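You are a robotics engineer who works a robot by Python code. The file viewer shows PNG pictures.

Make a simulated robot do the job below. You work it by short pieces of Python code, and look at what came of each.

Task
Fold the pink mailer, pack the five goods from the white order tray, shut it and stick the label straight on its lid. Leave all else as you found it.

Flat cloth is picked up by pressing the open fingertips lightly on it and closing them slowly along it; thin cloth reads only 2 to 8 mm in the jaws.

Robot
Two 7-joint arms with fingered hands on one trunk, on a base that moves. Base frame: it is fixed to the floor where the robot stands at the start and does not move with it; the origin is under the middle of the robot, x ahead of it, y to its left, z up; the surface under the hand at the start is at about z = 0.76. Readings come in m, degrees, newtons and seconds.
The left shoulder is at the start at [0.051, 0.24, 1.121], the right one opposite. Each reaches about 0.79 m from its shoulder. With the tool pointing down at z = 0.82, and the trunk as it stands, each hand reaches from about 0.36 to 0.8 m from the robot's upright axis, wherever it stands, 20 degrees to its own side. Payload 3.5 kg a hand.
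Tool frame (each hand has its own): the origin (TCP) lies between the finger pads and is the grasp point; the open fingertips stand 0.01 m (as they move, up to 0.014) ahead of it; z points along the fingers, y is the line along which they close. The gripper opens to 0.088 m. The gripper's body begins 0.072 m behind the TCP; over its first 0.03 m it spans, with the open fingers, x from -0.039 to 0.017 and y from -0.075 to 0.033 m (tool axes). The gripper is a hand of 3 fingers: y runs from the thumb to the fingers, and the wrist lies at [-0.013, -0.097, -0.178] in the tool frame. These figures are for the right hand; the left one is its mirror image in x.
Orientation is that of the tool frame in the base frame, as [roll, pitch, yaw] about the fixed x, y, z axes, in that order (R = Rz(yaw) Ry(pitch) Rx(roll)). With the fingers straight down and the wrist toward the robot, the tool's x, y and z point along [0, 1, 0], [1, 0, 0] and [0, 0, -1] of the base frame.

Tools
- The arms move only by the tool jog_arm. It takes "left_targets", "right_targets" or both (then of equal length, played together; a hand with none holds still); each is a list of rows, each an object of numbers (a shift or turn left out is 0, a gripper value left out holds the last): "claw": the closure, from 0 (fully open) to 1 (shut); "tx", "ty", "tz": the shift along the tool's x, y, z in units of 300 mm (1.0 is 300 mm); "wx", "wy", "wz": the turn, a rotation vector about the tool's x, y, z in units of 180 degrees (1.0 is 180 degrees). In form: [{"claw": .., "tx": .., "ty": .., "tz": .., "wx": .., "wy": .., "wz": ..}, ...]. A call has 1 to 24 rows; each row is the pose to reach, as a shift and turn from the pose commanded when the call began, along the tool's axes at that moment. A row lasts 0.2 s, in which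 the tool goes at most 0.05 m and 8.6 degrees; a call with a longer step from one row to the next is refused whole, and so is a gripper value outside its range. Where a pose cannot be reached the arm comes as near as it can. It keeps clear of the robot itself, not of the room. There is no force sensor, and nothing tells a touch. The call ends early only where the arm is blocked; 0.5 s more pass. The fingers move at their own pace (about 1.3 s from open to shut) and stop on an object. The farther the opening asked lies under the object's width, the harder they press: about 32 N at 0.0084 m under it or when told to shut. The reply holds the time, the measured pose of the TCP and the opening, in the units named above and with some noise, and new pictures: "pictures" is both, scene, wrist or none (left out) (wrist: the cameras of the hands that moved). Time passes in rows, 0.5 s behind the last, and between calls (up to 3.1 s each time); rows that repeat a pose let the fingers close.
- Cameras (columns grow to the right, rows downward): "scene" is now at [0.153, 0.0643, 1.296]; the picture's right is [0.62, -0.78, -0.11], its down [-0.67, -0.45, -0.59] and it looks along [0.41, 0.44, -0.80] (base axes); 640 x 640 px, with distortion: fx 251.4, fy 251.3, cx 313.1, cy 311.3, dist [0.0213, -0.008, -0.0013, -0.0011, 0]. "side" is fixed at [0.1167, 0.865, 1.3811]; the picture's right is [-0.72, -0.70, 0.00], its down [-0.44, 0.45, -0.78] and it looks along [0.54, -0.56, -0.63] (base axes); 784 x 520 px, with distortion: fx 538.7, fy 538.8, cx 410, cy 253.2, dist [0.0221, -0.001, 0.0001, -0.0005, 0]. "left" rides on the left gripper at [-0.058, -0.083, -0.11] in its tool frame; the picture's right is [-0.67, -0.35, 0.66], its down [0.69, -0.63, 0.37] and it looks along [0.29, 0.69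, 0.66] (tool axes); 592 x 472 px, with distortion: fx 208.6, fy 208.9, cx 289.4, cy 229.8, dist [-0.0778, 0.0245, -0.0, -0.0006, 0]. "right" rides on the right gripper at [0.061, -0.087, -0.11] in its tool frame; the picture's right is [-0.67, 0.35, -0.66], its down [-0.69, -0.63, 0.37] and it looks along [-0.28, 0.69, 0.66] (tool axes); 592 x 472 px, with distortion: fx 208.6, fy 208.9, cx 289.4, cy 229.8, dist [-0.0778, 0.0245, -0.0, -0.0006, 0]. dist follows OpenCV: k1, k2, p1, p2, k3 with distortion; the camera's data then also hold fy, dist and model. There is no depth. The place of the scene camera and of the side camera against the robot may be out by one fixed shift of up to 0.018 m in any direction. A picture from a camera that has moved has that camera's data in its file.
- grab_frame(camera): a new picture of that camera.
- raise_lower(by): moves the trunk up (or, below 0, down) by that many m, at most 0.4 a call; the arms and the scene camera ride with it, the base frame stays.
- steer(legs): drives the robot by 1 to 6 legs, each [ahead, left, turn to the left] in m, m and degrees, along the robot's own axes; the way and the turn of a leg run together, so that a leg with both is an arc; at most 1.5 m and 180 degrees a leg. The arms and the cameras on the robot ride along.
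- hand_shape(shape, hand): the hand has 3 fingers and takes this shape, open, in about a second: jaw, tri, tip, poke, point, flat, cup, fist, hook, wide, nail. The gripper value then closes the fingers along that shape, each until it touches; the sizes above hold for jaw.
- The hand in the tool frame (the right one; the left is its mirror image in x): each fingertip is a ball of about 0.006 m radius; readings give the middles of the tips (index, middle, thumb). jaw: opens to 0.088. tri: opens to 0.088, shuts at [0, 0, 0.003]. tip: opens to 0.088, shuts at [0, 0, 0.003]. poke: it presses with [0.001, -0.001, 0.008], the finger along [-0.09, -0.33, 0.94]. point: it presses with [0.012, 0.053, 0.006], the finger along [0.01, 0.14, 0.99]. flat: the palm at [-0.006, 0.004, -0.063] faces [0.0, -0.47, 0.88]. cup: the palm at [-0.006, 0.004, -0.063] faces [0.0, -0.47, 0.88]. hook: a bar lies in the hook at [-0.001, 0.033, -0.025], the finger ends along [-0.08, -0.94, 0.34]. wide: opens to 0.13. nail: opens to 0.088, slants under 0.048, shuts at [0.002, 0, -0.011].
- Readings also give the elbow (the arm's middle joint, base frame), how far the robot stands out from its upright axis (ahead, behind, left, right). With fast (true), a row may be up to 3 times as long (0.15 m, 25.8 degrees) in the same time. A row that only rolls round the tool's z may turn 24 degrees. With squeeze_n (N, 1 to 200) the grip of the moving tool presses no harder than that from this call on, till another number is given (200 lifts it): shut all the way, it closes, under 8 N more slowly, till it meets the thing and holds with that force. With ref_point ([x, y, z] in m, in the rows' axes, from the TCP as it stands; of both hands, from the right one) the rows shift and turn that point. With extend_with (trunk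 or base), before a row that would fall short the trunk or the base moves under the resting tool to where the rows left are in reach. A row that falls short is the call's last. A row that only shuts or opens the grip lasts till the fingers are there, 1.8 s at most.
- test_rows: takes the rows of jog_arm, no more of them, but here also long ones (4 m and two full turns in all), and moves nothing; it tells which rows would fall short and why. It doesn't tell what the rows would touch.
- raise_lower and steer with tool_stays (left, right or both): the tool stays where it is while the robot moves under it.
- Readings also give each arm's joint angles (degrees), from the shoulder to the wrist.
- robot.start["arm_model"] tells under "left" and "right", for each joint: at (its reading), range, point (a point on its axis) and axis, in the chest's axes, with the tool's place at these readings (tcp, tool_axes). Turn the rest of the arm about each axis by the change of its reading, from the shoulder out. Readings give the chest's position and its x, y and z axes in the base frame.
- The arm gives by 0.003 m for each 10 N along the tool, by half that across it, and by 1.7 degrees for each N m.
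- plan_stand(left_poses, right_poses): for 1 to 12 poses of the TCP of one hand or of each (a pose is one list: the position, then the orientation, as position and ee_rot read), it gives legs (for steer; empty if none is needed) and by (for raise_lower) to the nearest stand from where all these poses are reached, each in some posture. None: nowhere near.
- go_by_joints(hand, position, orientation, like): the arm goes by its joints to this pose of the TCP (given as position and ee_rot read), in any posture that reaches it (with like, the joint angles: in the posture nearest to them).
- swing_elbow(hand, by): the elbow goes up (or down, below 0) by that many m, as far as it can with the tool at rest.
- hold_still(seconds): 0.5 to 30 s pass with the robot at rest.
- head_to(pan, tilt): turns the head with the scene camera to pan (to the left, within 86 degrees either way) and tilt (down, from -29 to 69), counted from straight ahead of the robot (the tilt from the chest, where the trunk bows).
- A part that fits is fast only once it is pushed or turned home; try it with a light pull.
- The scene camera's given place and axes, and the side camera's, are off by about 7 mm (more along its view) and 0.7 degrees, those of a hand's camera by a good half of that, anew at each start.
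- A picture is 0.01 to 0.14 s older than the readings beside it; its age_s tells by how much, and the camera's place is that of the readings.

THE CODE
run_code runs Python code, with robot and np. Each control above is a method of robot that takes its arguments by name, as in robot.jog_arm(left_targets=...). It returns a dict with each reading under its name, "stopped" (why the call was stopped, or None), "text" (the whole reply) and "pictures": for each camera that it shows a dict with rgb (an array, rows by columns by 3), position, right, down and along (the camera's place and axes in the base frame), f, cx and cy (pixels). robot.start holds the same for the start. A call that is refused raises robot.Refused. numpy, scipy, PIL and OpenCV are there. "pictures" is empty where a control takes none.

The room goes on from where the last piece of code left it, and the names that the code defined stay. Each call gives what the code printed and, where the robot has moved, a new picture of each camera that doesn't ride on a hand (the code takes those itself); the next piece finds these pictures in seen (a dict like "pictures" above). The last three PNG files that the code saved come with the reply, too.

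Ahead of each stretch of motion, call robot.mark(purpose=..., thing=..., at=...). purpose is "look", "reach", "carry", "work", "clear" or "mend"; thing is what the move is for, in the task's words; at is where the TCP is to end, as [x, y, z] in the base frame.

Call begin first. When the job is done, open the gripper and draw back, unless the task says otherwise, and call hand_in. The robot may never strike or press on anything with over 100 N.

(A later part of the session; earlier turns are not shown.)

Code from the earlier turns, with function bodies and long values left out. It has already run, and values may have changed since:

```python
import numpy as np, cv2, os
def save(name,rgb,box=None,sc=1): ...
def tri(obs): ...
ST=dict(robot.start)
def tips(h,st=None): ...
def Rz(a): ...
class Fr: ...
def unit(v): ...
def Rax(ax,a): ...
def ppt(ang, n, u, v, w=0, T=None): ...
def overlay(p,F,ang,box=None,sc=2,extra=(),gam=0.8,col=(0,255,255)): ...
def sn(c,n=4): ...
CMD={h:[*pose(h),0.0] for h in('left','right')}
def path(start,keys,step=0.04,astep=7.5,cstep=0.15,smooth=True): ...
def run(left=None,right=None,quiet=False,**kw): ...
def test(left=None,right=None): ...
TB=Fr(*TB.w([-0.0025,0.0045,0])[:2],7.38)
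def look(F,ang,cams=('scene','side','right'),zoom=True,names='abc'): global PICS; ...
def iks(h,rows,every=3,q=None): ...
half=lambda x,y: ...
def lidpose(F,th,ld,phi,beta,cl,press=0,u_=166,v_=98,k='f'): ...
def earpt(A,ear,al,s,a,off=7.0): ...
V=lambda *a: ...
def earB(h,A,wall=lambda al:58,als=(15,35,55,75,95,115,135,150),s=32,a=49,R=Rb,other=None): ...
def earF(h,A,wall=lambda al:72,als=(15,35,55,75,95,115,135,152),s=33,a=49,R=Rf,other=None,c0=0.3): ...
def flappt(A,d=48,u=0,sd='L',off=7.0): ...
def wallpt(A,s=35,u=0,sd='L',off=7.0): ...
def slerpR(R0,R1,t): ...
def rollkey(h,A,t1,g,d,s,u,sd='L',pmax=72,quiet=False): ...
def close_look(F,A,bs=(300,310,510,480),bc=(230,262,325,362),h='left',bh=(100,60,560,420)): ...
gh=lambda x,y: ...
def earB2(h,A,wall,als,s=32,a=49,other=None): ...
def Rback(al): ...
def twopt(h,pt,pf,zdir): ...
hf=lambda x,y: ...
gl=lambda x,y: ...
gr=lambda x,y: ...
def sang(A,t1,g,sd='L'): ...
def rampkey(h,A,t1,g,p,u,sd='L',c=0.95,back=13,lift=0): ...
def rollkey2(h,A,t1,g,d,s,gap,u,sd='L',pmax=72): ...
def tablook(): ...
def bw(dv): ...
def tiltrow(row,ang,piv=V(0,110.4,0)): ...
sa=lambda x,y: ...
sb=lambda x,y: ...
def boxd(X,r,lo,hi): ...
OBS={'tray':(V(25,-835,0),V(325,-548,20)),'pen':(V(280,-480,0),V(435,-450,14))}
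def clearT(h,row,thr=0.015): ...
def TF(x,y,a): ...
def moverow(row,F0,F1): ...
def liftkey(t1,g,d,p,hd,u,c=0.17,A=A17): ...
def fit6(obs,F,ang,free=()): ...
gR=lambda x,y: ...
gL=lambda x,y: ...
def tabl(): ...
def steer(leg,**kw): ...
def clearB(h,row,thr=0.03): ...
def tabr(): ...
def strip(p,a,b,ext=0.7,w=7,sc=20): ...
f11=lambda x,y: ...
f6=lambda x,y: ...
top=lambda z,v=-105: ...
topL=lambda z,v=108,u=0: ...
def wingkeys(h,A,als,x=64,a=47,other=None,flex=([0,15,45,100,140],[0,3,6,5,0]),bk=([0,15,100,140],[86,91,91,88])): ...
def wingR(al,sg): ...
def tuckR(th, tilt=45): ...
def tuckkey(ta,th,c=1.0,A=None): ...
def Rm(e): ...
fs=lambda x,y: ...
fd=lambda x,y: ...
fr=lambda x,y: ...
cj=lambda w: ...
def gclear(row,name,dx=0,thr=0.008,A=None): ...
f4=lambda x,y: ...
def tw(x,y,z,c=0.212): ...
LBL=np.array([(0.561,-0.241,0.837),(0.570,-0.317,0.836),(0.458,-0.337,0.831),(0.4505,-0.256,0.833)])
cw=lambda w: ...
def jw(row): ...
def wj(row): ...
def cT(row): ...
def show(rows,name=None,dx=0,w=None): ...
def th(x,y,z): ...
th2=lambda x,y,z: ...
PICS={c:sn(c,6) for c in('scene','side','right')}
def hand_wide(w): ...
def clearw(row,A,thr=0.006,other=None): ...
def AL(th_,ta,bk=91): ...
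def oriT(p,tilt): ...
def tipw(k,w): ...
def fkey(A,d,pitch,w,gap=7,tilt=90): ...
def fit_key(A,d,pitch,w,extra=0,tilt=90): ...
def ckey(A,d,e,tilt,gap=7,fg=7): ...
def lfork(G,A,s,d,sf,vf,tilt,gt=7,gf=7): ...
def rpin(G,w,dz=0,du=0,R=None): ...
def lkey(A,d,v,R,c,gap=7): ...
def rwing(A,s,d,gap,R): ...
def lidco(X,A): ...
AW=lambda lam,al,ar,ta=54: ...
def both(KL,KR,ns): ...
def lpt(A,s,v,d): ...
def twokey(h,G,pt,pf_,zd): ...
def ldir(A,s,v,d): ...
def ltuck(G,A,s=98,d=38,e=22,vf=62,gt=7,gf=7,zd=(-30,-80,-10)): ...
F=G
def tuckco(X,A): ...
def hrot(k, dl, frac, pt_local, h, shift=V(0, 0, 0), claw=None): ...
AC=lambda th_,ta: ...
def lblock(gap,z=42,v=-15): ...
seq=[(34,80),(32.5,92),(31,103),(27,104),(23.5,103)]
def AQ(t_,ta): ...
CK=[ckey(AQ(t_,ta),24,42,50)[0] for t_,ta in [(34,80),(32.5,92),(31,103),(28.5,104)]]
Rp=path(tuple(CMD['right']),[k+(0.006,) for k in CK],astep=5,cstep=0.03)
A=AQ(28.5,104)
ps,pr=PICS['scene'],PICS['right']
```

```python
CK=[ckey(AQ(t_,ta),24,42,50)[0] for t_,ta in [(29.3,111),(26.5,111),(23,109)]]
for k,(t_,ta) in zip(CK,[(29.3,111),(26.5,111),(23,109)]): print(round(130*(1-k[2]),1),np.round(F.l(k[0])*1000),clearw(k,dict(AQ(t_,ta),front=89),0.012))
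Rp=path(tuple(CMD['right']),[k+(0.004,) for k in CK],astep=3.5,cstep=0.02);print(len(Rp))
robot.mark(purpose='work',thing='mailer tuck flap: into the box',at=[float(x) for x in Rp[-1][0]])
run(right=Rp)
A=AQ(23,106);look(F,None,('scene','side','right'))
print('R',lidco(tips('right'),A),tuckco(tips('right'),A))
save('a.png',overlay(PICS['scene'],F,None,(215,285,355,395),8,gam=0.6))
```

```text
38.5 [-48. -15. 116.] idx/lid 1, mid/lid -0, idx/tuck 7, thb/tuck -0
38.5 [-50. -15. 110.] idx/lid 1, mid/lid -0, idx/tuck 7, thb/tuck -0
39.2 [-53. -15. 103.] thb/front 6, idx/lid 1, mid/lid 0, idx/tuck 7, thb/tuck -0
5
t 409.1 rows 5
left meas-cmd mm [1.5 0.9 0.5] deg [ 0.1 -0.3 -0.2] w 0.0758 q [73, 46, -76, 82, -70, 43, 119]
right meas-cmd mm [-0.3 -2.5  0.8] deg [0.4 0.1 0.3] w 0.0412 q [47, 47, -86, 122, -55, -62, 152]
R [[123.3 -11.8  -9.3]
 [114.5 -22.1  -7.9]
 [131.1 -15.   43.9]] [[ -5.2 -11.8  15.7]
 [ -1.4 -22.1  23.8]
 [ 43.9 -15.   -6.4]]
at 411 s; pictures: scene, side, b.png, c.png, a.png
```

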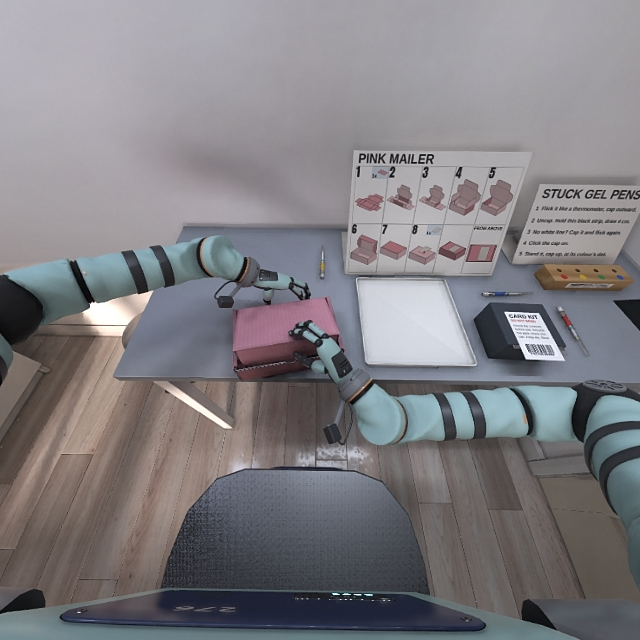

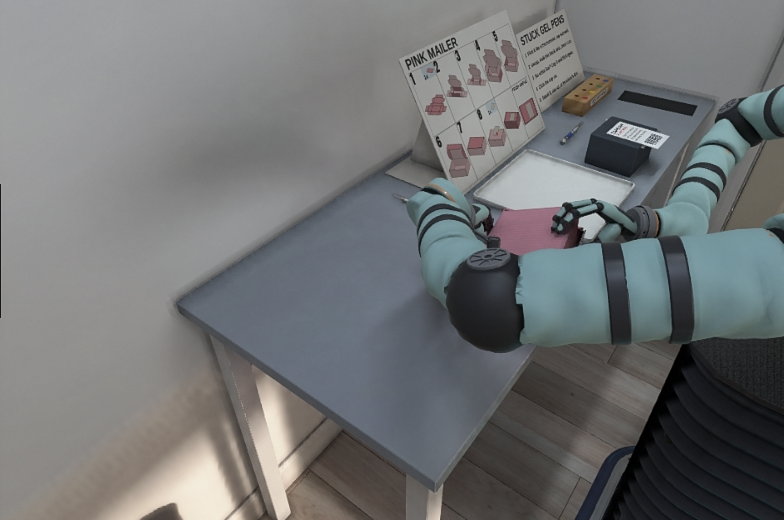

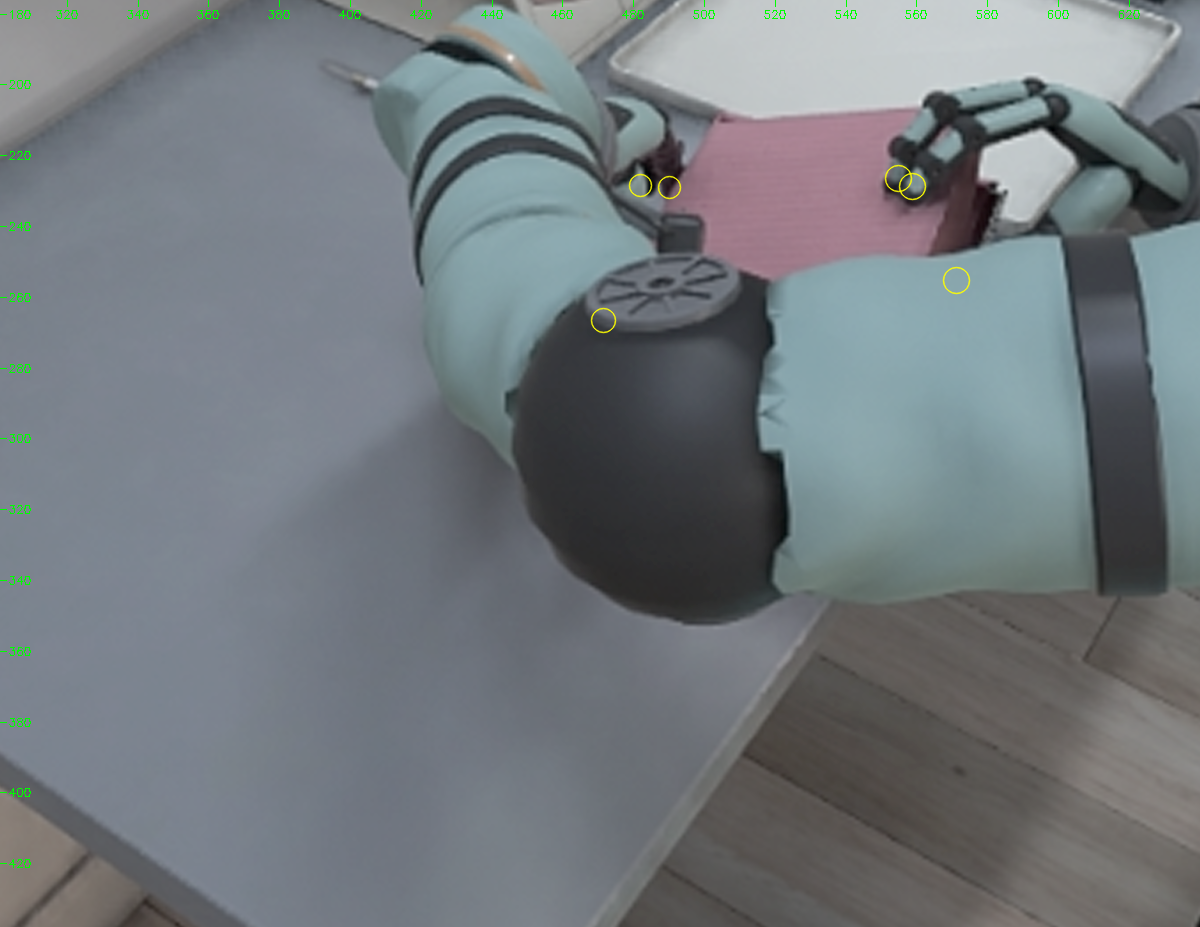

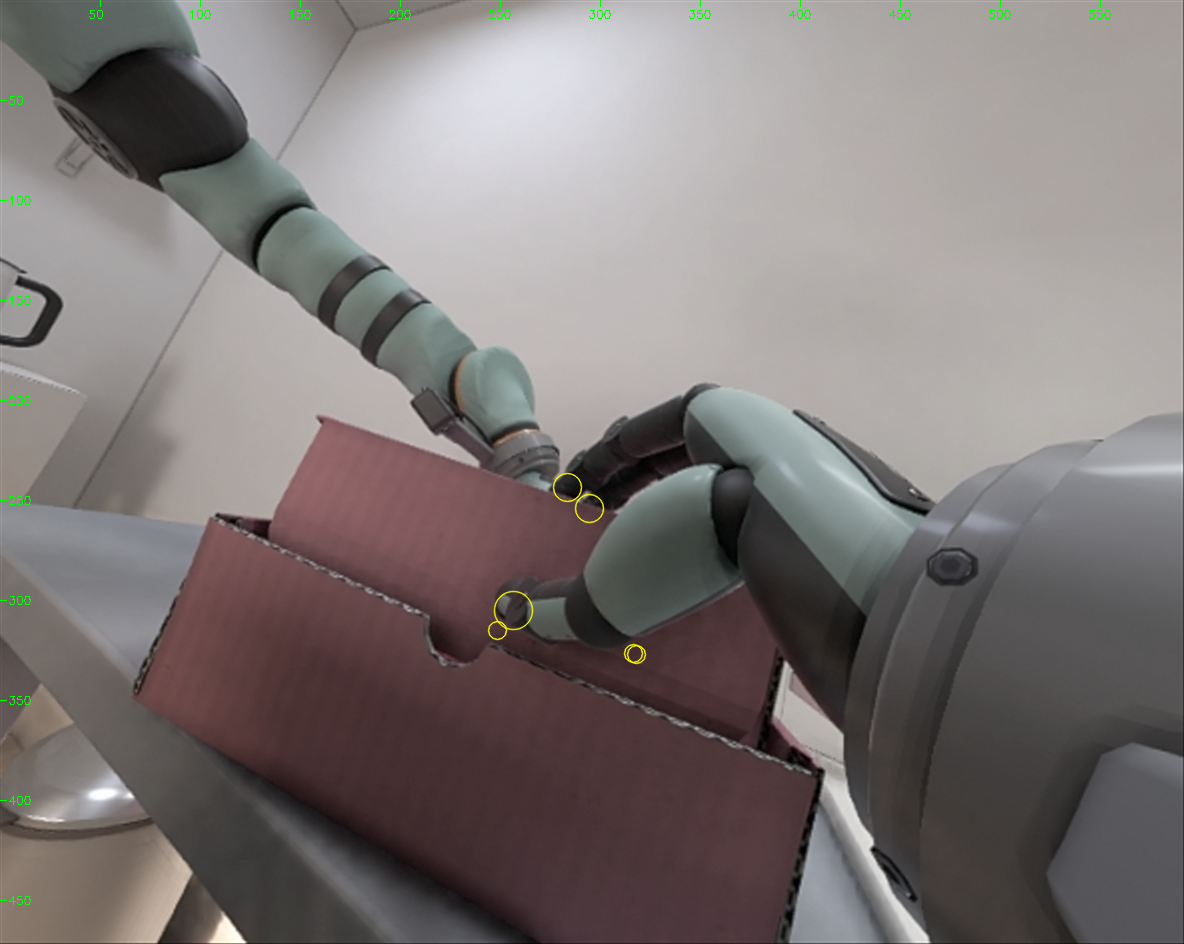

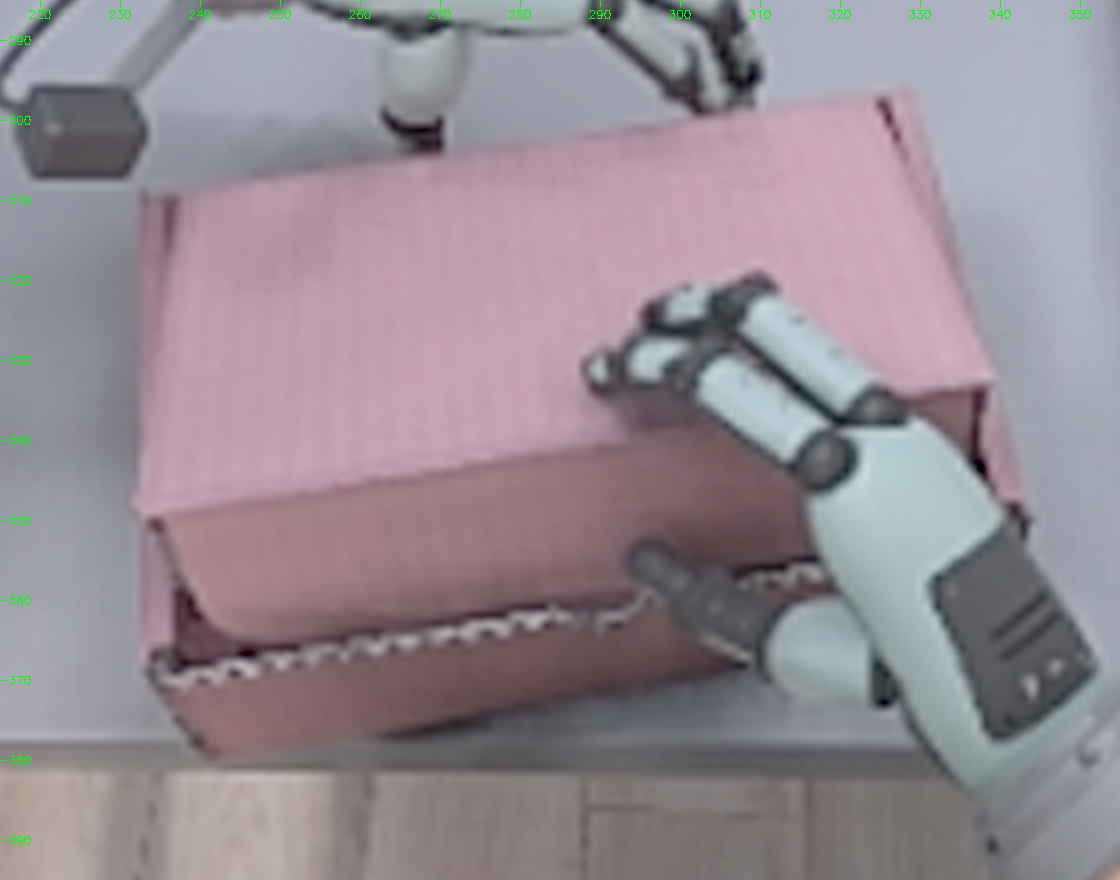

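```python
Fb=Fr(*(F.w(V(2,0,0))[:2]),F.a);F=Fb
seq=[(22,38,44),(14,30,50),(6,25,52),(0,22,52),(-2.2,22,52)]
CK=[]
for t_,pp,w in seq:
    Aq=dict(AQ(t_,float(np.interp(t_,[0,22],[90,100]))),front=88);k,g=fit_key(Aq,22,pp,w,0,50);CK.append(k)
    print(t_,g,np.round(F.l(k[0])*1000),np.round(F.l(k[0]+k[1]@tipw('m',w))*1000,1),np.round(F.l(k[0]+k[1]@tipw('t',w))*1000),clearw(k,Aq,0.012,other=tuple(CMD['left'])),cT(wj(k)))
Rp=path(tuple(CMD['right']),[k+(s,) for k,s in zip(CK,(0.01,0.012,0.012,0.008,0.004))],astep=6,cstep=0.03);print(len(Rp))
for r_ in Rp: print(np.round(F.l(r_[0]+r_[1]@tipw('m',130*(1-r_[2])))*1000),np.round(F.l(r_[0]+r_[1]@tipw('t',130*(1-r_[2])))*1000))
test(None,Rp);iks('right',Rp,3)
```

```text
22 7.0 [-62. -15. 108.] [-34.7 -20.  118.6] [-83. -14.  89.] idx/lid 4, mid/lid 0, idx/tuck 10, thb/tuck 11 
14 7.0 [-71. -15.  95.] [-40.6 -20.  103.6] [-98. -14.  78.] idx/lid 6, mid/lid 0 
6 7.0 [-77. -15.  82.] [-44.3 -20.   88. ] [-105.  -14.   67.] idx/lid 8, mid/lid 0 
0 7.0 [-78. -15.  72.] [-45.7 -20.   76. ] [-108.  -14.   58.] idx/lid 9, mid/lid 0 
-2.2 7.0 [-79. -15.  67.] [-45.9 -20.   71.6] [-108.  -14.   54.] idx/lid 9, mid/lid -0 
8
[-33. -20. 121.] [-72. -14.  86.]
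[-34. -20. 120.] [-78. -14.  88.]
[-35. -20. 118.] [-84. -14.  89.]
[-39. -20. 108.] [-94. -14.  82.]
[-43. -20.  96.] [-102.  -14.   72.]
[-45. -20.  84.] [-106.  -14.   64.]
[-46. -20.  75.] [-108.  -14.   58.]
[-46. -20.  72.] [-108.  -14.   54.]
every row is in reach
right fingertips at the last pose, as now bent (base frame): [[0.401, 0.205, 0.837], [0.408, 0.196, 0.829], [0.361, 0.19, 0.818]]
  ik 0 0.0 [49, 47, -85, 125, -45, -61, 147]
  ik 3 0.0 [52, 49, -83, 132, -19, -62, 139]
  ik 6 0.0 [53, 49, -85, 131, -9, -60, 139]
  ik 7 0.1 [53, 49, -85, 130, -10, -60, 139]
at 413 s; pictures: scene, side
```

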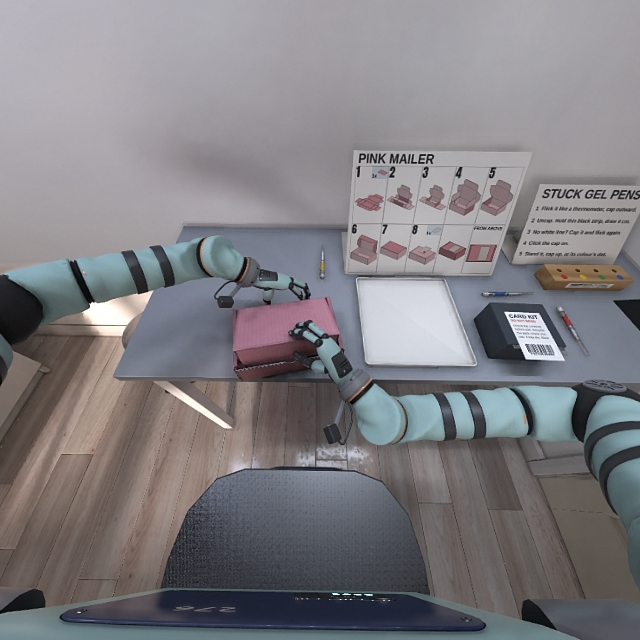

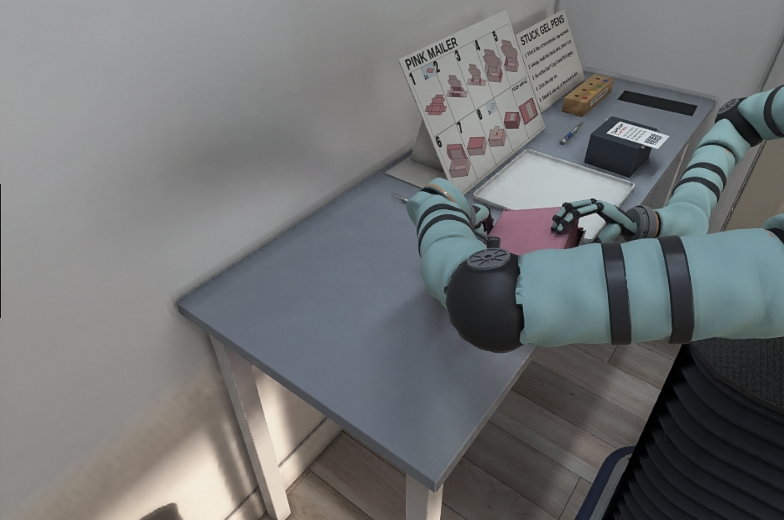

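```python
robot.mark(purpose='work',thing='mailer lid: press shut',at=[float(x) for x in Rp[-1][0]])
run(right=Rp[:-1])
A=dict(AQ(0,90),front=88);look(F,A,('scene','side','right'))
print('R',np.round(F.l(tips('right'))*1000,1))
```

```text
t 415.4 rows 7
left meas-cmd mm [1.1 0.4 0.3] deg [ 0.1 -0.3 -0.2] w 0.0734 q [73, 47, -76, 82, -70, 43, 120]
right meas-cmd mm [ 0.9 -1.6  0. ] deg [ 0.1 -0.1 -0.2] w 0.0537 q [54, 50, -86, 132, -9, -62, 141]
R [[ -48.9  -10.9   84.1]
 [ -43.4  -22.    76.3]
 [-107.3  -14.3   55.3]]
at 416 s; pictures: scene, side, a.png, b.png, c.png
```

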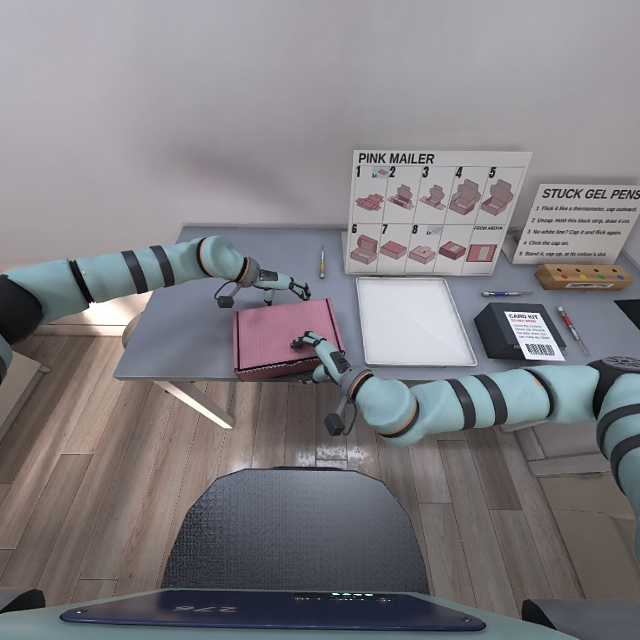

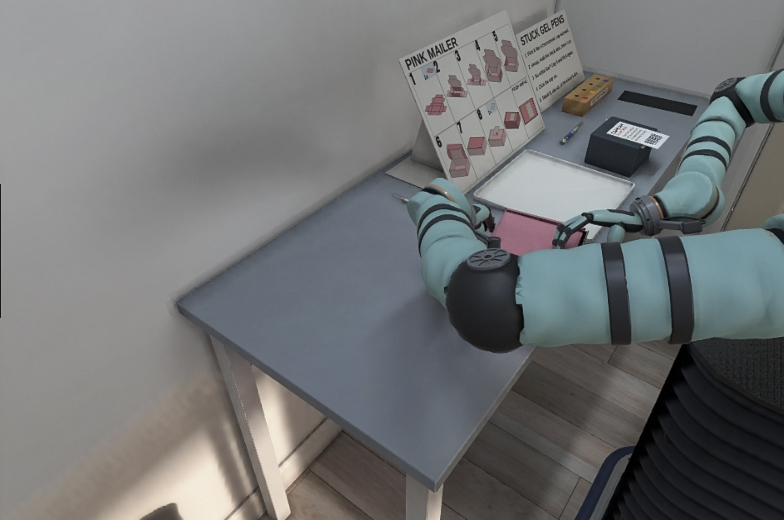

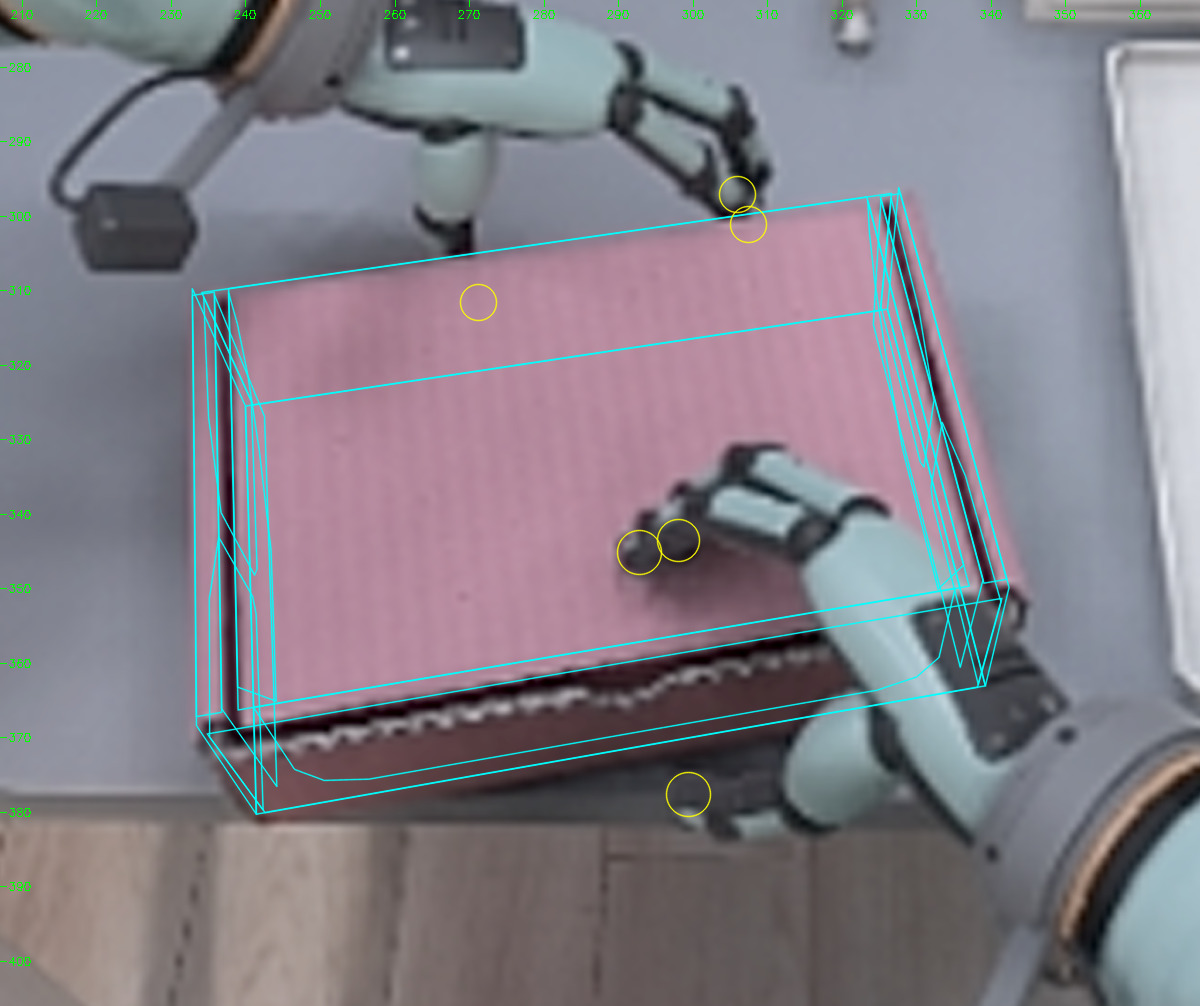

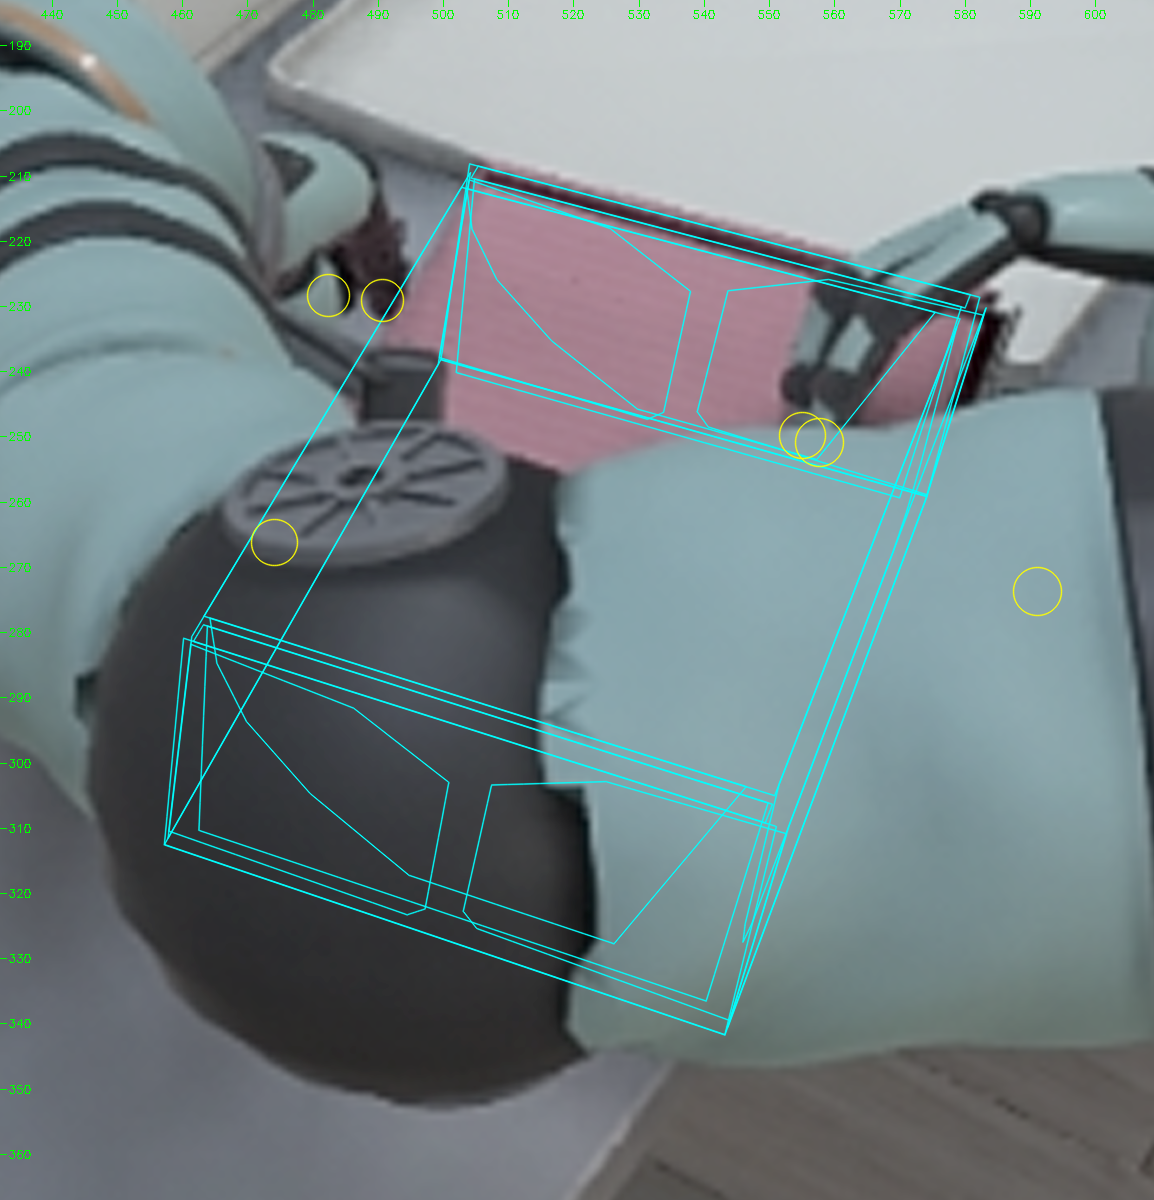

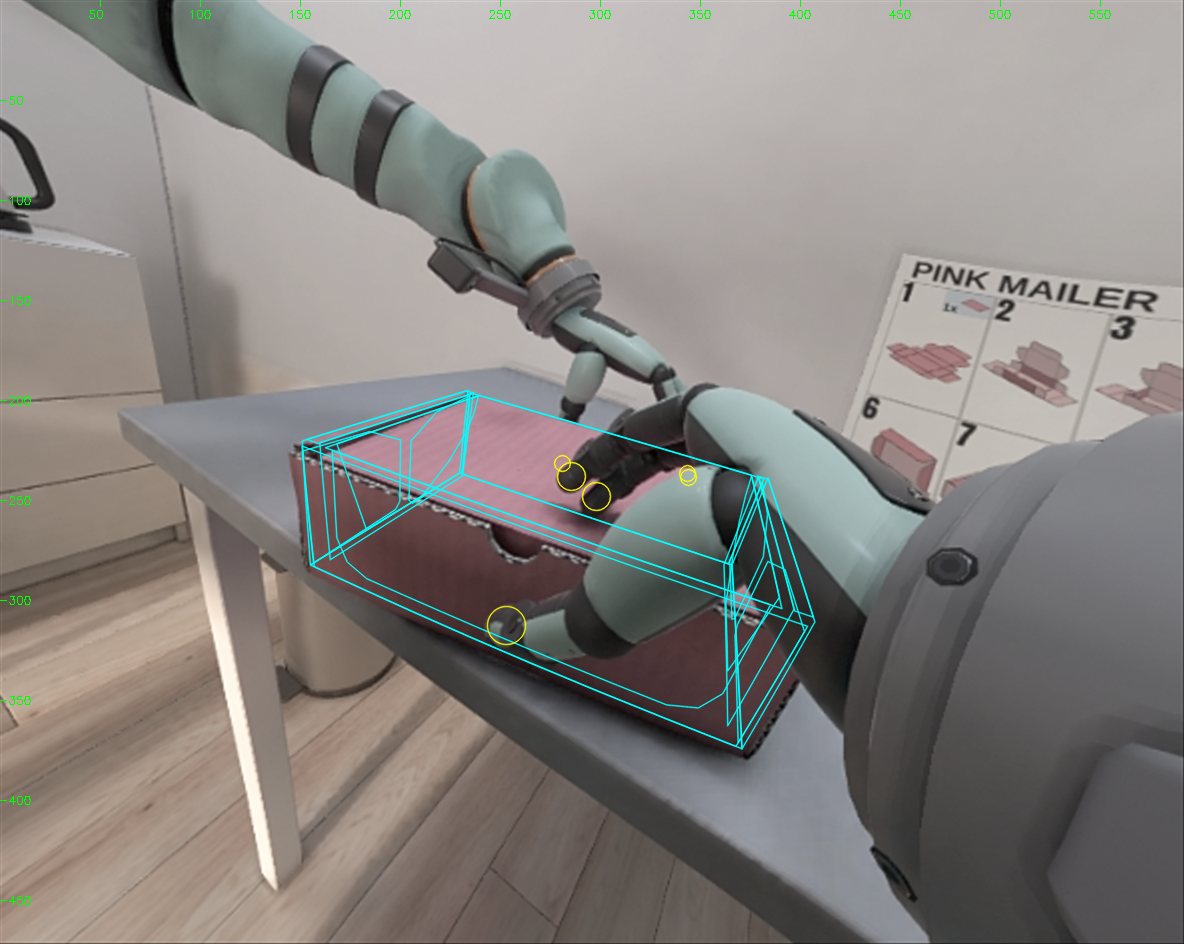

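```python
ps,pd=sn('scene',8),sn('side',8)
save('a.png',overlay(ps,F,None,(465,290,595,375),9,gam=0.9))
save('b.png',overlay(pd,F,None,(575,105,685,185),10,gam=0.9))
save('c.png',overlay(ps,F,None,(340,145,540,285),6,gam=1.0))
print(LBL)
print(OBS)
```

```text
[[ 0.561  -0.241   0.837 ]
 [ 0.57   -0.317   0.836 ]
 [ 0.458  -0.337   0.831 ]
 [ 0.4505 -0.256   0.833 ]]
{'pen': (array([ 0.28, -0.48,  0.  ]), array([ 0.435, -0.45 ,  0.014])), 'disp': (array([ 0.045, -0.95 ,  0.   ]), array([ 0.2  , -0.832,  0.078])), 'label': (array([ 0.01 , -0.95 ,  0.065]), array([ 0.14 , -0.858,  0.08 ])), 'tray': (array([ 0.025, -0.835,  0.   ]), array([ 0.325, -0.548,  0.02 ]))}
at 416 s; pictures: a.png, b.png, c.png
```

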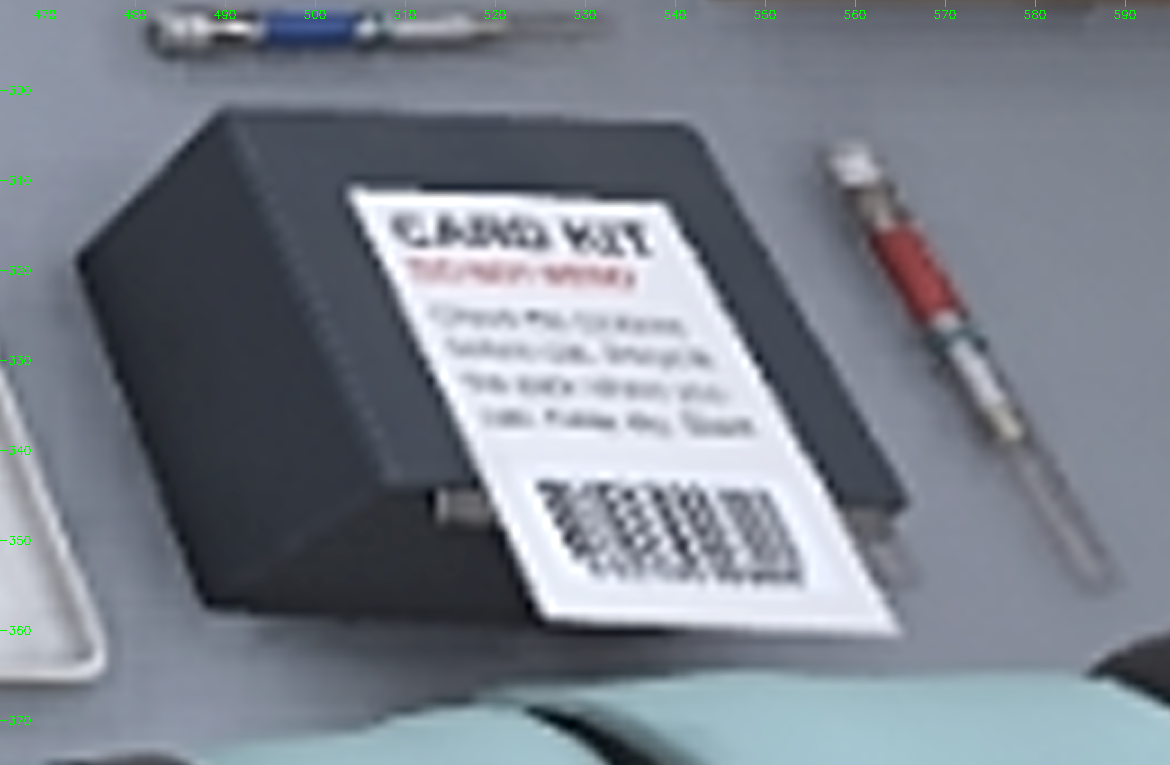

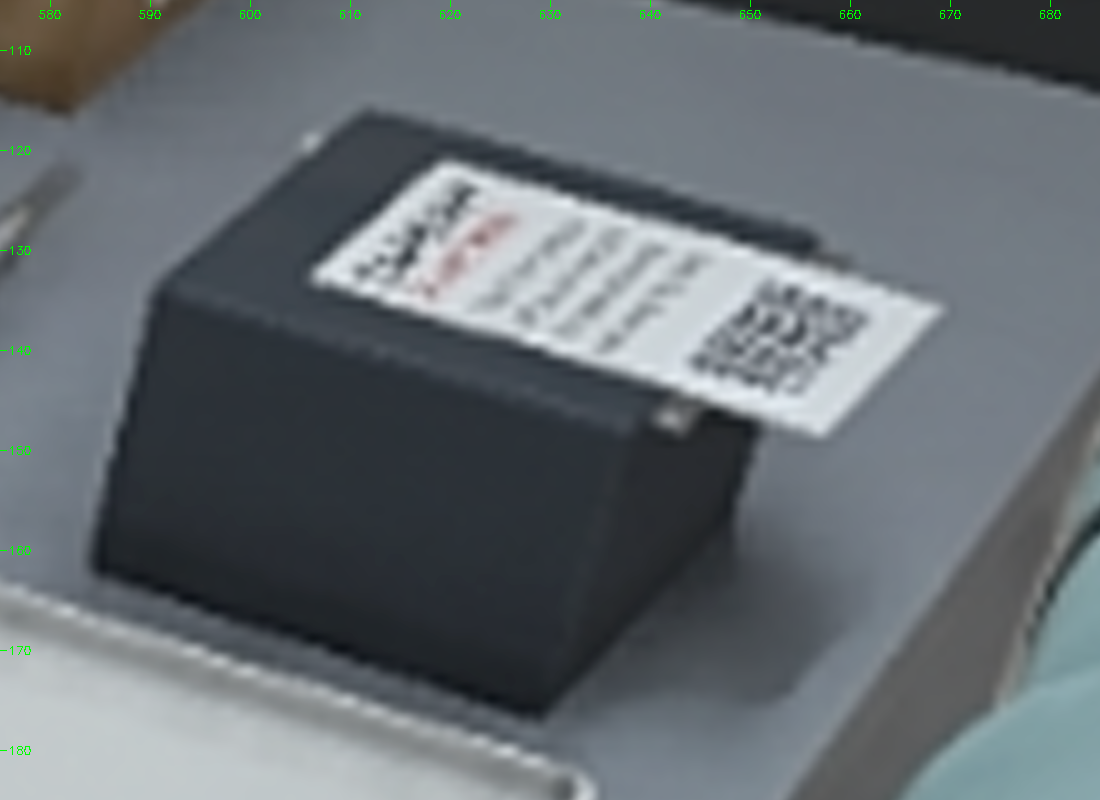

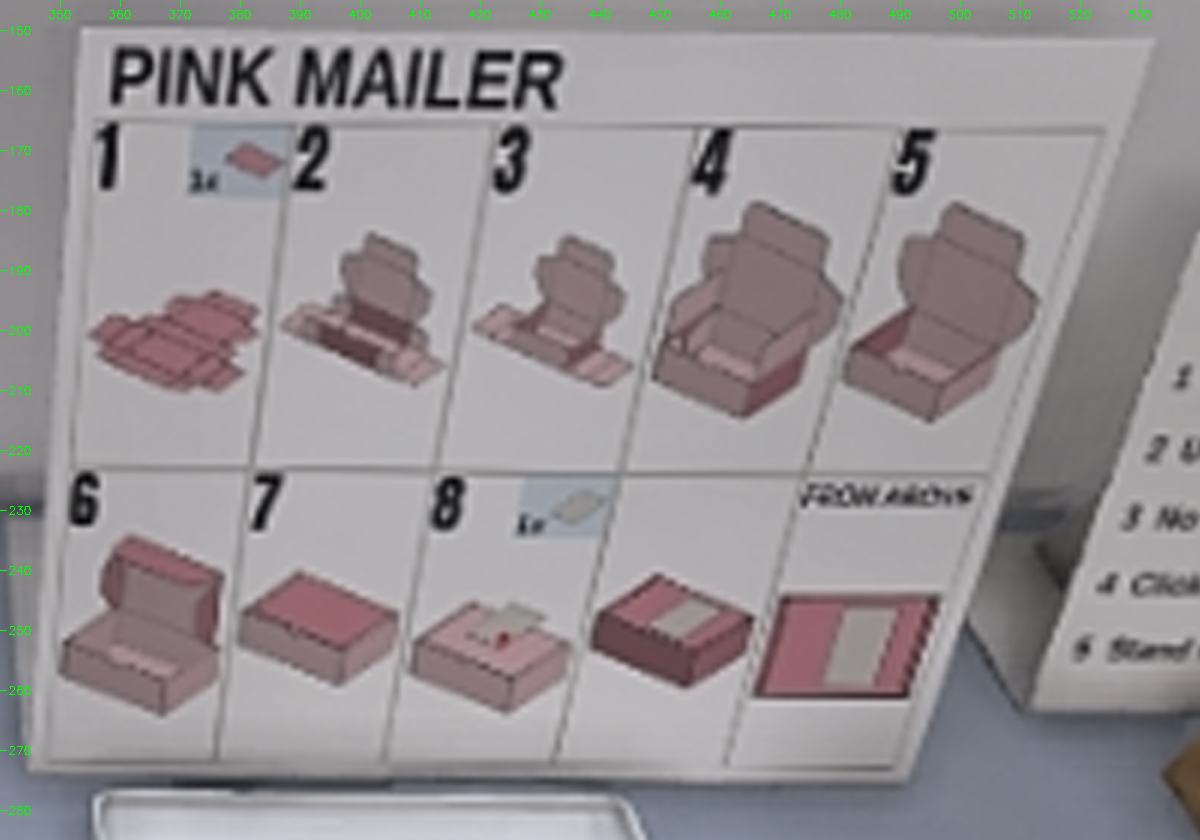

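```python
g1=lambda x,y:np.array([465+x/9,290+y/9]);g2=lambda x,y:np.array([575+x/10,105+y/10])
P={'lFL':((349,188),(310,276)),'lFR':((667,203),(445,159)),'lNR':((902,636),(946,309)),'lNL':((543,620),(823,438)),
'dFL':((225,108),(158,290)),'dFR':((692,125),(365,110)),'dNR':((908,503),(820,240)),'dNL':((388,485),(632,430)),'bNL':((205,605),(540,718)),'bFL':((77,262),(90,570)),'bar':((440,505),(660,420))}
Q={}
for n,(a,b) in P.items():
    X,res=tri([(ps,g1(*a)),(pd,g2(*b))]);Q[n]=X;print(n,np.round(TB.l(X)*1000,1),res)
print(ST['right_elbow'] if 'right_elbow' in ST else [k for k in ST])
print(robot.start['arm_model']['right'])
```

```text
lFL [ 134.9 -865.    74.5] [[0.0, -0.1], [0.0, 0.1]]
lFR [ 132.  -942.8   73.6] [[0.0, -0.1], [0.1, 0.1]]
lNR [  17.5 -938.5   72.6] [[-0.0, -0.1], [0.1, 0.1]]
lNL [  20.4 -860.9   73. ] [[0.0, -0.2], [0.2, 0.2]]
dFL [ 162.3 -847.5   70. ] [[-0.0, 0.1], [-0.0, -0.1]]
dFR [ 158.4 -964.5   70.4] [[0.0, -0.1], [0.0, 0.1]]
dNR [  51.  -959.8   70.9] [[0.0, -0.1], [0.1, 0.1]]
dNL [  54.3 -842.2   71.7] [[0.0, -0.3], [0.2, 0.2]]
bNL [  55.1 -841.8    1. ] [[0.0, -0.0], [0.0, 0.0]]
bFL [ 161.7 -847.9   -1.7] [[0.0, -0.2], [0.1, 0.2]]
bar [  51.2 -854.3   69.5] [[0.0, -0.6], [0.4, 0.5]]
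[0.3344, -0.2462, 0.9779]
{'at': [113.56, 35.25, -87.67, 118.19, -146.62, 101.88, -100.54], 'range': [[-66.0, 170.0], [-23.0, 147.0], [-147.0, 147.0], [2.0, 144.0], [-164.0, 164.0], [-164.0, 164.0], [-172.0, 172.0]], 'point': [[0.0373, -0.1749, 0.0006], [0.0555, -0.2341, 0.0271], [0.1341, -0.2507, 0.0684], [0.3253, -0.262, 0.161], [0.3351, -0.1687, 0.1412], [0.3011, 0.012, 0.0779], [0.3413, 0.0121, 0.0404]], 'axis': [[-0.0004, -0.9558, 0.294], [0.4019, -0.2693, -0.8752], [0.8704, -0.1844, 0.4565], [-0.4131, 0.2307, 0.881], [-0.1751, 0.9292, -0.3255], [-0.2147, 0.1604, -0.9634], [0.7315, 0.0021, -0.6818]], 'slides': [False, False, False, False, False, False, False], 'tcp': [0.4274, 0.0251, -0.0804], 'tool_axes': [[-0.0008, 1.0, 0.0023], [0.9848, 0.0004, 0.1739], [0.1739, 0.0024, -0.9848]]}
at 416 s; pictures: none, as the robot has not moved
```

```python
LB=np.array([Q[n] for n in('lFL','lFR','lNR','lNL')]);lc=LB.mean(0);ax=unit((LB[0]+LB[1]-LB[2]-LB[3])*[1,1,0])
LF=Fr(lc[0],lc[1],np.degrees(np.arctan2(ax[1],ax[0])));print(LF.a-TB.a,np.round(LF.l(LB)*1000,1))
def flat(hd,pitch=0): # fingers ahead, thumb below; pitch>0 tips the fingers down
    return Rz(hd)@Rax([0,1,0],pitch)@np.array([[0,0,1],[1,0,0],[0,1,0.]])
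print(flat(0,10).round(2))
F2=Fr(*(F.w(V(33,0,0))[:2]),F.a)
A_cl=dict(AQ(-1,90),front=89)
X,r,nm=hand_wide(0)
for n in np.unique(nm): print(n,np.round(np.c_[X[nm==n],r[nm==n]]*1000).astype(int).tolist()[:14])
for hd in(0,10,20):
    kg=(LF.w(V(-43,0,73))-LF.R@flat(hd)@V(0,0,3),LF.R@flat(hd),cw(24))
    rows=path(tuple(CMD['right']),[(F.w(V(-110,-150,120)),slerpR(CMD['right'][1],kg[1],0.5),cw(30)),(kg[0]+LF.R@V(-45,0,0),kg[1],kg[2]),kg])
    print('hd',hd);q=iks('right',rows,6)
    Rp_=F2.R@Rax([0,1,0],18)@flat(hd);kp=(F2.w(V(-40,-15,100)),Rp_,1.0)
    iks('right',path(kg,[(kg[0]+V(-20,0,50),kg[1],1),kp]),6,q=q)
```

```text
-2.0881358358223245 [[ 57.3  38.9  74.5]
 [ 57.3 -38.9  73.6]
 [-57.3 -38.8  72.6]
 [-57.2  38.8  73. ]]
[[ 0.    0.17  0.98]
 [ 1.    0.    0.  ]
 [ 0.    0.98 -0.17]]
cam [[66, -92, -116, 23], [61, -90, -117, 22], [57, -88, -118, 21], [52, -86, -119, 19], [48, -84, -120, 18], [43, -83, -121, 17], [39, -81, -122, 16], [34, -79, -123, 14], [30, -77, -124, 13], [25, -75, -125, 12]]
flange [[-13, -64, -134, 33], [-13, -50, -116, 31]]
idx [[8, 27, -62, 8], [8, 27, -59, 8], [8, 27, -56, 8], [8, 27, -52, 8], [8, 27, -49, 8], [8, 27, -46, 8], [7, 27, -43, 8], [7, 27, -40, 8], [7, 27, -37, 8], [7, 27, -33, 8], [7, 27, -30, 8], [7, 27, -27, 8], [7, 27, -27, 8], [7, 25, -24, 7]]
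mid [[-14, 27, -62, 8], [-14, 28, -59, 8], [-14, 28, -56, 8], [-14, 29, -53, 8], [-14, 30, -50, 8], [-14, 30, -47, 8], [-14, 31, -44, 8], [-13, 32, -41, 8], [-13, 32, -38, 8], [-13, 33, -35, 8], [-13, 34, -32, 8], [-13, 34, -29, 8], [-13, 35, -26, 8], [-13, 35, -26, 8]]
palm [[2, -40, -100, 12], [2, -36, -98, 12], [3, -31, -95, 12], [3, -27, -93, 12], [4, -22, -91, 12], [4, -18, -88, 12], [5, -13, -86, 12], [5, -9, -84, 12], [5, -5, -81, 12], [6, 0, -79, 12], [6, 4, -76, 12], [7, 9, -74, 12], [7, 13, -72, 12], [8, 18, -69, 12]]
thb [[0, -20, -72, 13], [0, -20, -66, 13], [0, -21, -61, 14], [0, -22, -56, 14], [0, -22, -50, 14], [0, -22, -50, 14], [0, -22, -46, 13], [0, -22, -42, 12], [0, -22, -38, 10], [0, -22, -34, 9], [0, -22, -34, 9], [0, -21, -31, 9], [0, -19, -28, 9], [0, -18, -25, 9]]
wrist [[-13, -97, -178, 54], [-13, -86, -164, 46], [-13, -75, -149, 38]]
hd 0
  ik 0 0.0 [52, 51, -85, 135, -12, -68, 140]
  ik 6 0.0 [10, 58, -61, 139, -56, -70, 132]
  ik 10 1.1 [-21, 64, -30, 124, -90, -69, 169]
  ik 11 40.2 [-31, 56, -14, 119, -98, -61, 169]
  ik 12 66.9 [-35, 54, -8, 115, -99, -62, 169]
  ik 13 86.9 [-36, 53, -5, 111, -99, -63, 169]
  ik 14 100.9 [-36, 51, -3, 107, -99, -65, 169]
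  ik 15 108.7 [-34, 50, -2, 103, -99, -68, 169]
  ik 16 109.4 [-32, 49, -3, 101, -99, -70, 169]
  ik 17 102.7 [-25, 49, -4, 98, -99, -67, 169]
  ik 0 92.1 [-28, 49, -1, 103, -99, -65, 169]
  ik 1 85.1 [-30, 49, 2, 107, -99, -64, 169]
  ik 2 84.1 [-31, 50, 2, 107, -99, -63, 169]
  ik 3 82.3 [-31, 50, 1, 108, -99, -62, 169]
  ik 4 79.1 [-31, 51, 1, 109, -99, -62, 169]
  ik 5 74.5 [-31, 51, 0, 109, -99, -62, 169]
  ik 6 68.4 [-30, 52, -2, 110, -99, -62, 169]
  ik 7 60.7 [-29, 53, -4, 112, -99, -62, 169]
  ik 8 51.2 [-28, 54, -6, 113, -99, -63, 169]
  ik 9 39.6 [-26, 54, -9, 114, -99, -64, 169]
  ik 10 25.7 [-23, 54, -14, 115, -99, -65, 169]
  ik 11 2.8 [-15, 62, -27, 116, -90, -75, 169]
  ik 12 0.0 [-12, 60, -30, 118, -90, -73, 165]
  ik 18 0.0 [6, 33, -49, 119, -85, -59, 124]
  ik 21 0.0 [16, 12, -56, 104, -83, -59, 113]
hd 10
  ik 0 0.0 [51, 52, -85, 135, -13, -67, 140]
  ik 6 0.0 [32, 71, -87, 137, -55, -88, 155]
  ik 9 35.0 [-17, 75, -36, 125, -82, -74, 169]
  ik 10 56.1 [-22, 76, -32, 123, -79, -79, 169]
  ik 11 105.1 [-35, 75, -19, 116, -81, -78, 169]
  ik 12 126.6 [-38, 73, -15, 111, -81, -79, 169]
  ik 13 141.6 [-39, 71, -13, 107, -81, -80, 169]
  ik 14 151.2 [-38, 70, -13, 104, -81, -82, 169]
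  ik 15 153.9 [-36, 69, -14, 102, -81, -84, 169]
  ik 16 149.6 [-28, 68, -15, 99, -81, -80, 169]
  ik 0 138.4 [-32, 68, -10, 103, -81, -78, 169]
  ik 1 129.9 [-35, 68, -7, 107, -81, -78, 169]
  ik 2 128.1 [-35, 69, -7, 107, -81, -77, 169]
  ik 3 126.5 [-36, 69, -7, 108, -81, -76, 169]
  ik 4 123.9 [-36, 70, -8, 109, -81, -76, 169]
  ik 5 120.0 [-35, 71, -8, 110, -81, -76, 169]
  ik 6 114.8 [-34, 72, -10, 111, -81, -76, 169]
  ik 7 108.3 [-33, 72, -12, 112, -81, -76, 169]
  ik 8 100.3 [-31, 73, -14, 113, -81, -77, 169]
  ik 9 90.4 [-28, 74, -18, 114, -81, -78, 169]
  ik 10 78.0 [-23, 75, -23, 116, -81, -78, 169]
  ik 11 62.1 [-17, 75, -29, 117, -81, -79, 169]
  ik 12 40.1 [-11, 73, -35, 118, -83, -78, 169]
  ik 13 6.4 [-6, 66, -38, 119, -90, -73, 169]
  ik 18 0.0 [10, 41, -52, 119, -85, -58, 136]
  ik 21 0.0 [20, 19, -58, 106, -80, -55, 120]
hd 20
  ik 0 0.0 [51, 52, -85, 135, -15, -65, 141]
  ik 6 0.0 [32, 75, -86, 135, -63, -82, 162]
  ik 8 29.8 [-9, 77, -43, 128, -83, -69, 169]
  ik 9 63.9 [-25, 75, -26, 124, -86, -66, 169]
  ik 10 75.9 [-30, 73, -20, 121, -88, -66, 169]
  ik 11 84.6 [-31, 70, -17, 119, -89, -67, 169]
  ik 12 102.4 [-33, 68, -14, 115, -89, -68, 169]
  ik 13 115.7 [-33, 67, -12, 111, -89, -70, 169]
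  ik 14 123.8 [-32, 66, -12, 108, -89, -72, 169]
  ik 15 125.5 [-30, 65, -13, 106, -89, -73, 169]
  ik 16 128.7 [-25, 64, -13, 102, -89, -69, 169]
  ik 0 123.4 [-29, 65, -7, 107, -89, -68, 169]
  ik 1 120.0 [-32, 65, -4, 110, -89, -67, 169]
  ik 2 119.8 [-33, 65, -4, 111, -89, -66, 169]
  ik 3 118.5 [-33, 65, -4, 111, -89, -65, 169]
  ik 4 116.1 [-33, 66, -4, 112, -89, -64, 169]
  ik 5 112.6 [-32, 67, -5, 113, -89, -64, 169]
  ik 6 107.9 [-32, 67, -6, 114, -89, -64, 169]
  ik 7 101.9 [-31, 68, -8, 115, -89, -65, 169]
  ik 8 94.7 [-29, 69, -11, 116, -89, -65, 169]
  ik 9 86.1 [-27, 70, -14, 117, -89, -66, 169]
  ik 10 70.8 [-22, 70, -19, 118, -89, -66, 169]
  ik 11 112.4 [-26, 79, -20, 117, -83, -73, 169]
  ik 12 96.9 [-19, 78, -27, 118, -83, -74, 169]
  ik 13 68.1 [-10, 76, -35, 119, -85, -73, 169]
  ik 14 35.3 [0, 73, -45, 119, -86, -73, 169]
  ik 15 7.5 [7, 66, -51, 119, -90, -69, 169]
  ik 18 0.0 [17, 49, -57, 118, -87, -59, 150]
  ik 21 0.0 [26, 27, -62, 107, -80, -53, 132]
at 416 s; pictures: none, as the robot has not moved
```

```python
for hd in(0,-15,-30):
    kg=(LF.w(V(-43,0,73))-LF.R@flat(hd)@V(0,0,3),LF.R@flat(hd),cw(24))
    Rp_=F2.R@Rax([0,1,0],18)@flat(hd);kp=(F2.w(V(-40,-15,100)),Rp_,1.0)
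    rows=path(tuple(CMD['right']),[(F.w(V(-110,-150,120)),slerpR(CMD['right'][1],kg[1],0.3),cw(30)),(kg[0]+LF.R@V(-55,60,25),slerpR(CMD['right'][1],kg[1],0.85),kg[2]),(kg[0]+LF.R@V(-40,0,0),kg[1],kg[2]),kg])
    print('hd',hd,len(rows));r=test(None,rows)
```

```text
hd 0 14
every row is in reach
right fingertips at the last pose, as now bent (base frame): [[0.468, -0.288, 0.864], [0.469, -0.303, 0.863], [0.468, -0.293, 0.799]]
hd -15 14
right hand would fall short: row 4 (row 4: the arm would meet the robot's body; short by 0.017 m and 3.0 degrees; another posture of the arm reaches the last pose; with extend_with the robot looks for a place from which the rows are in reach)
right fingertips at the last pose, as now bent (base frame): [[0.469, -0.288, 0.864], [0.467, -0.303, 0.863], [0.468, -0.293, 0.799]]
hd -30 15
right hand would fall short: row 4, 5, 6, 7, 8, 9, 10, 11, 12, 13 (row 4: joint 4 at its end (1 is at the shoulder); short by 0.032 m and 7.0 degrees; another posture of the arm reaches the last pose; with extend_with the robot looks for a place from which the rows are in reach)
right fingertips at the last pose, as now bent (base frame): [[0.47, -0.289, 0.864], [0.464, -0.302, 0.863], [0.468, -0.293, 0.799]]
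at 416 s; pictures: scene, side
```

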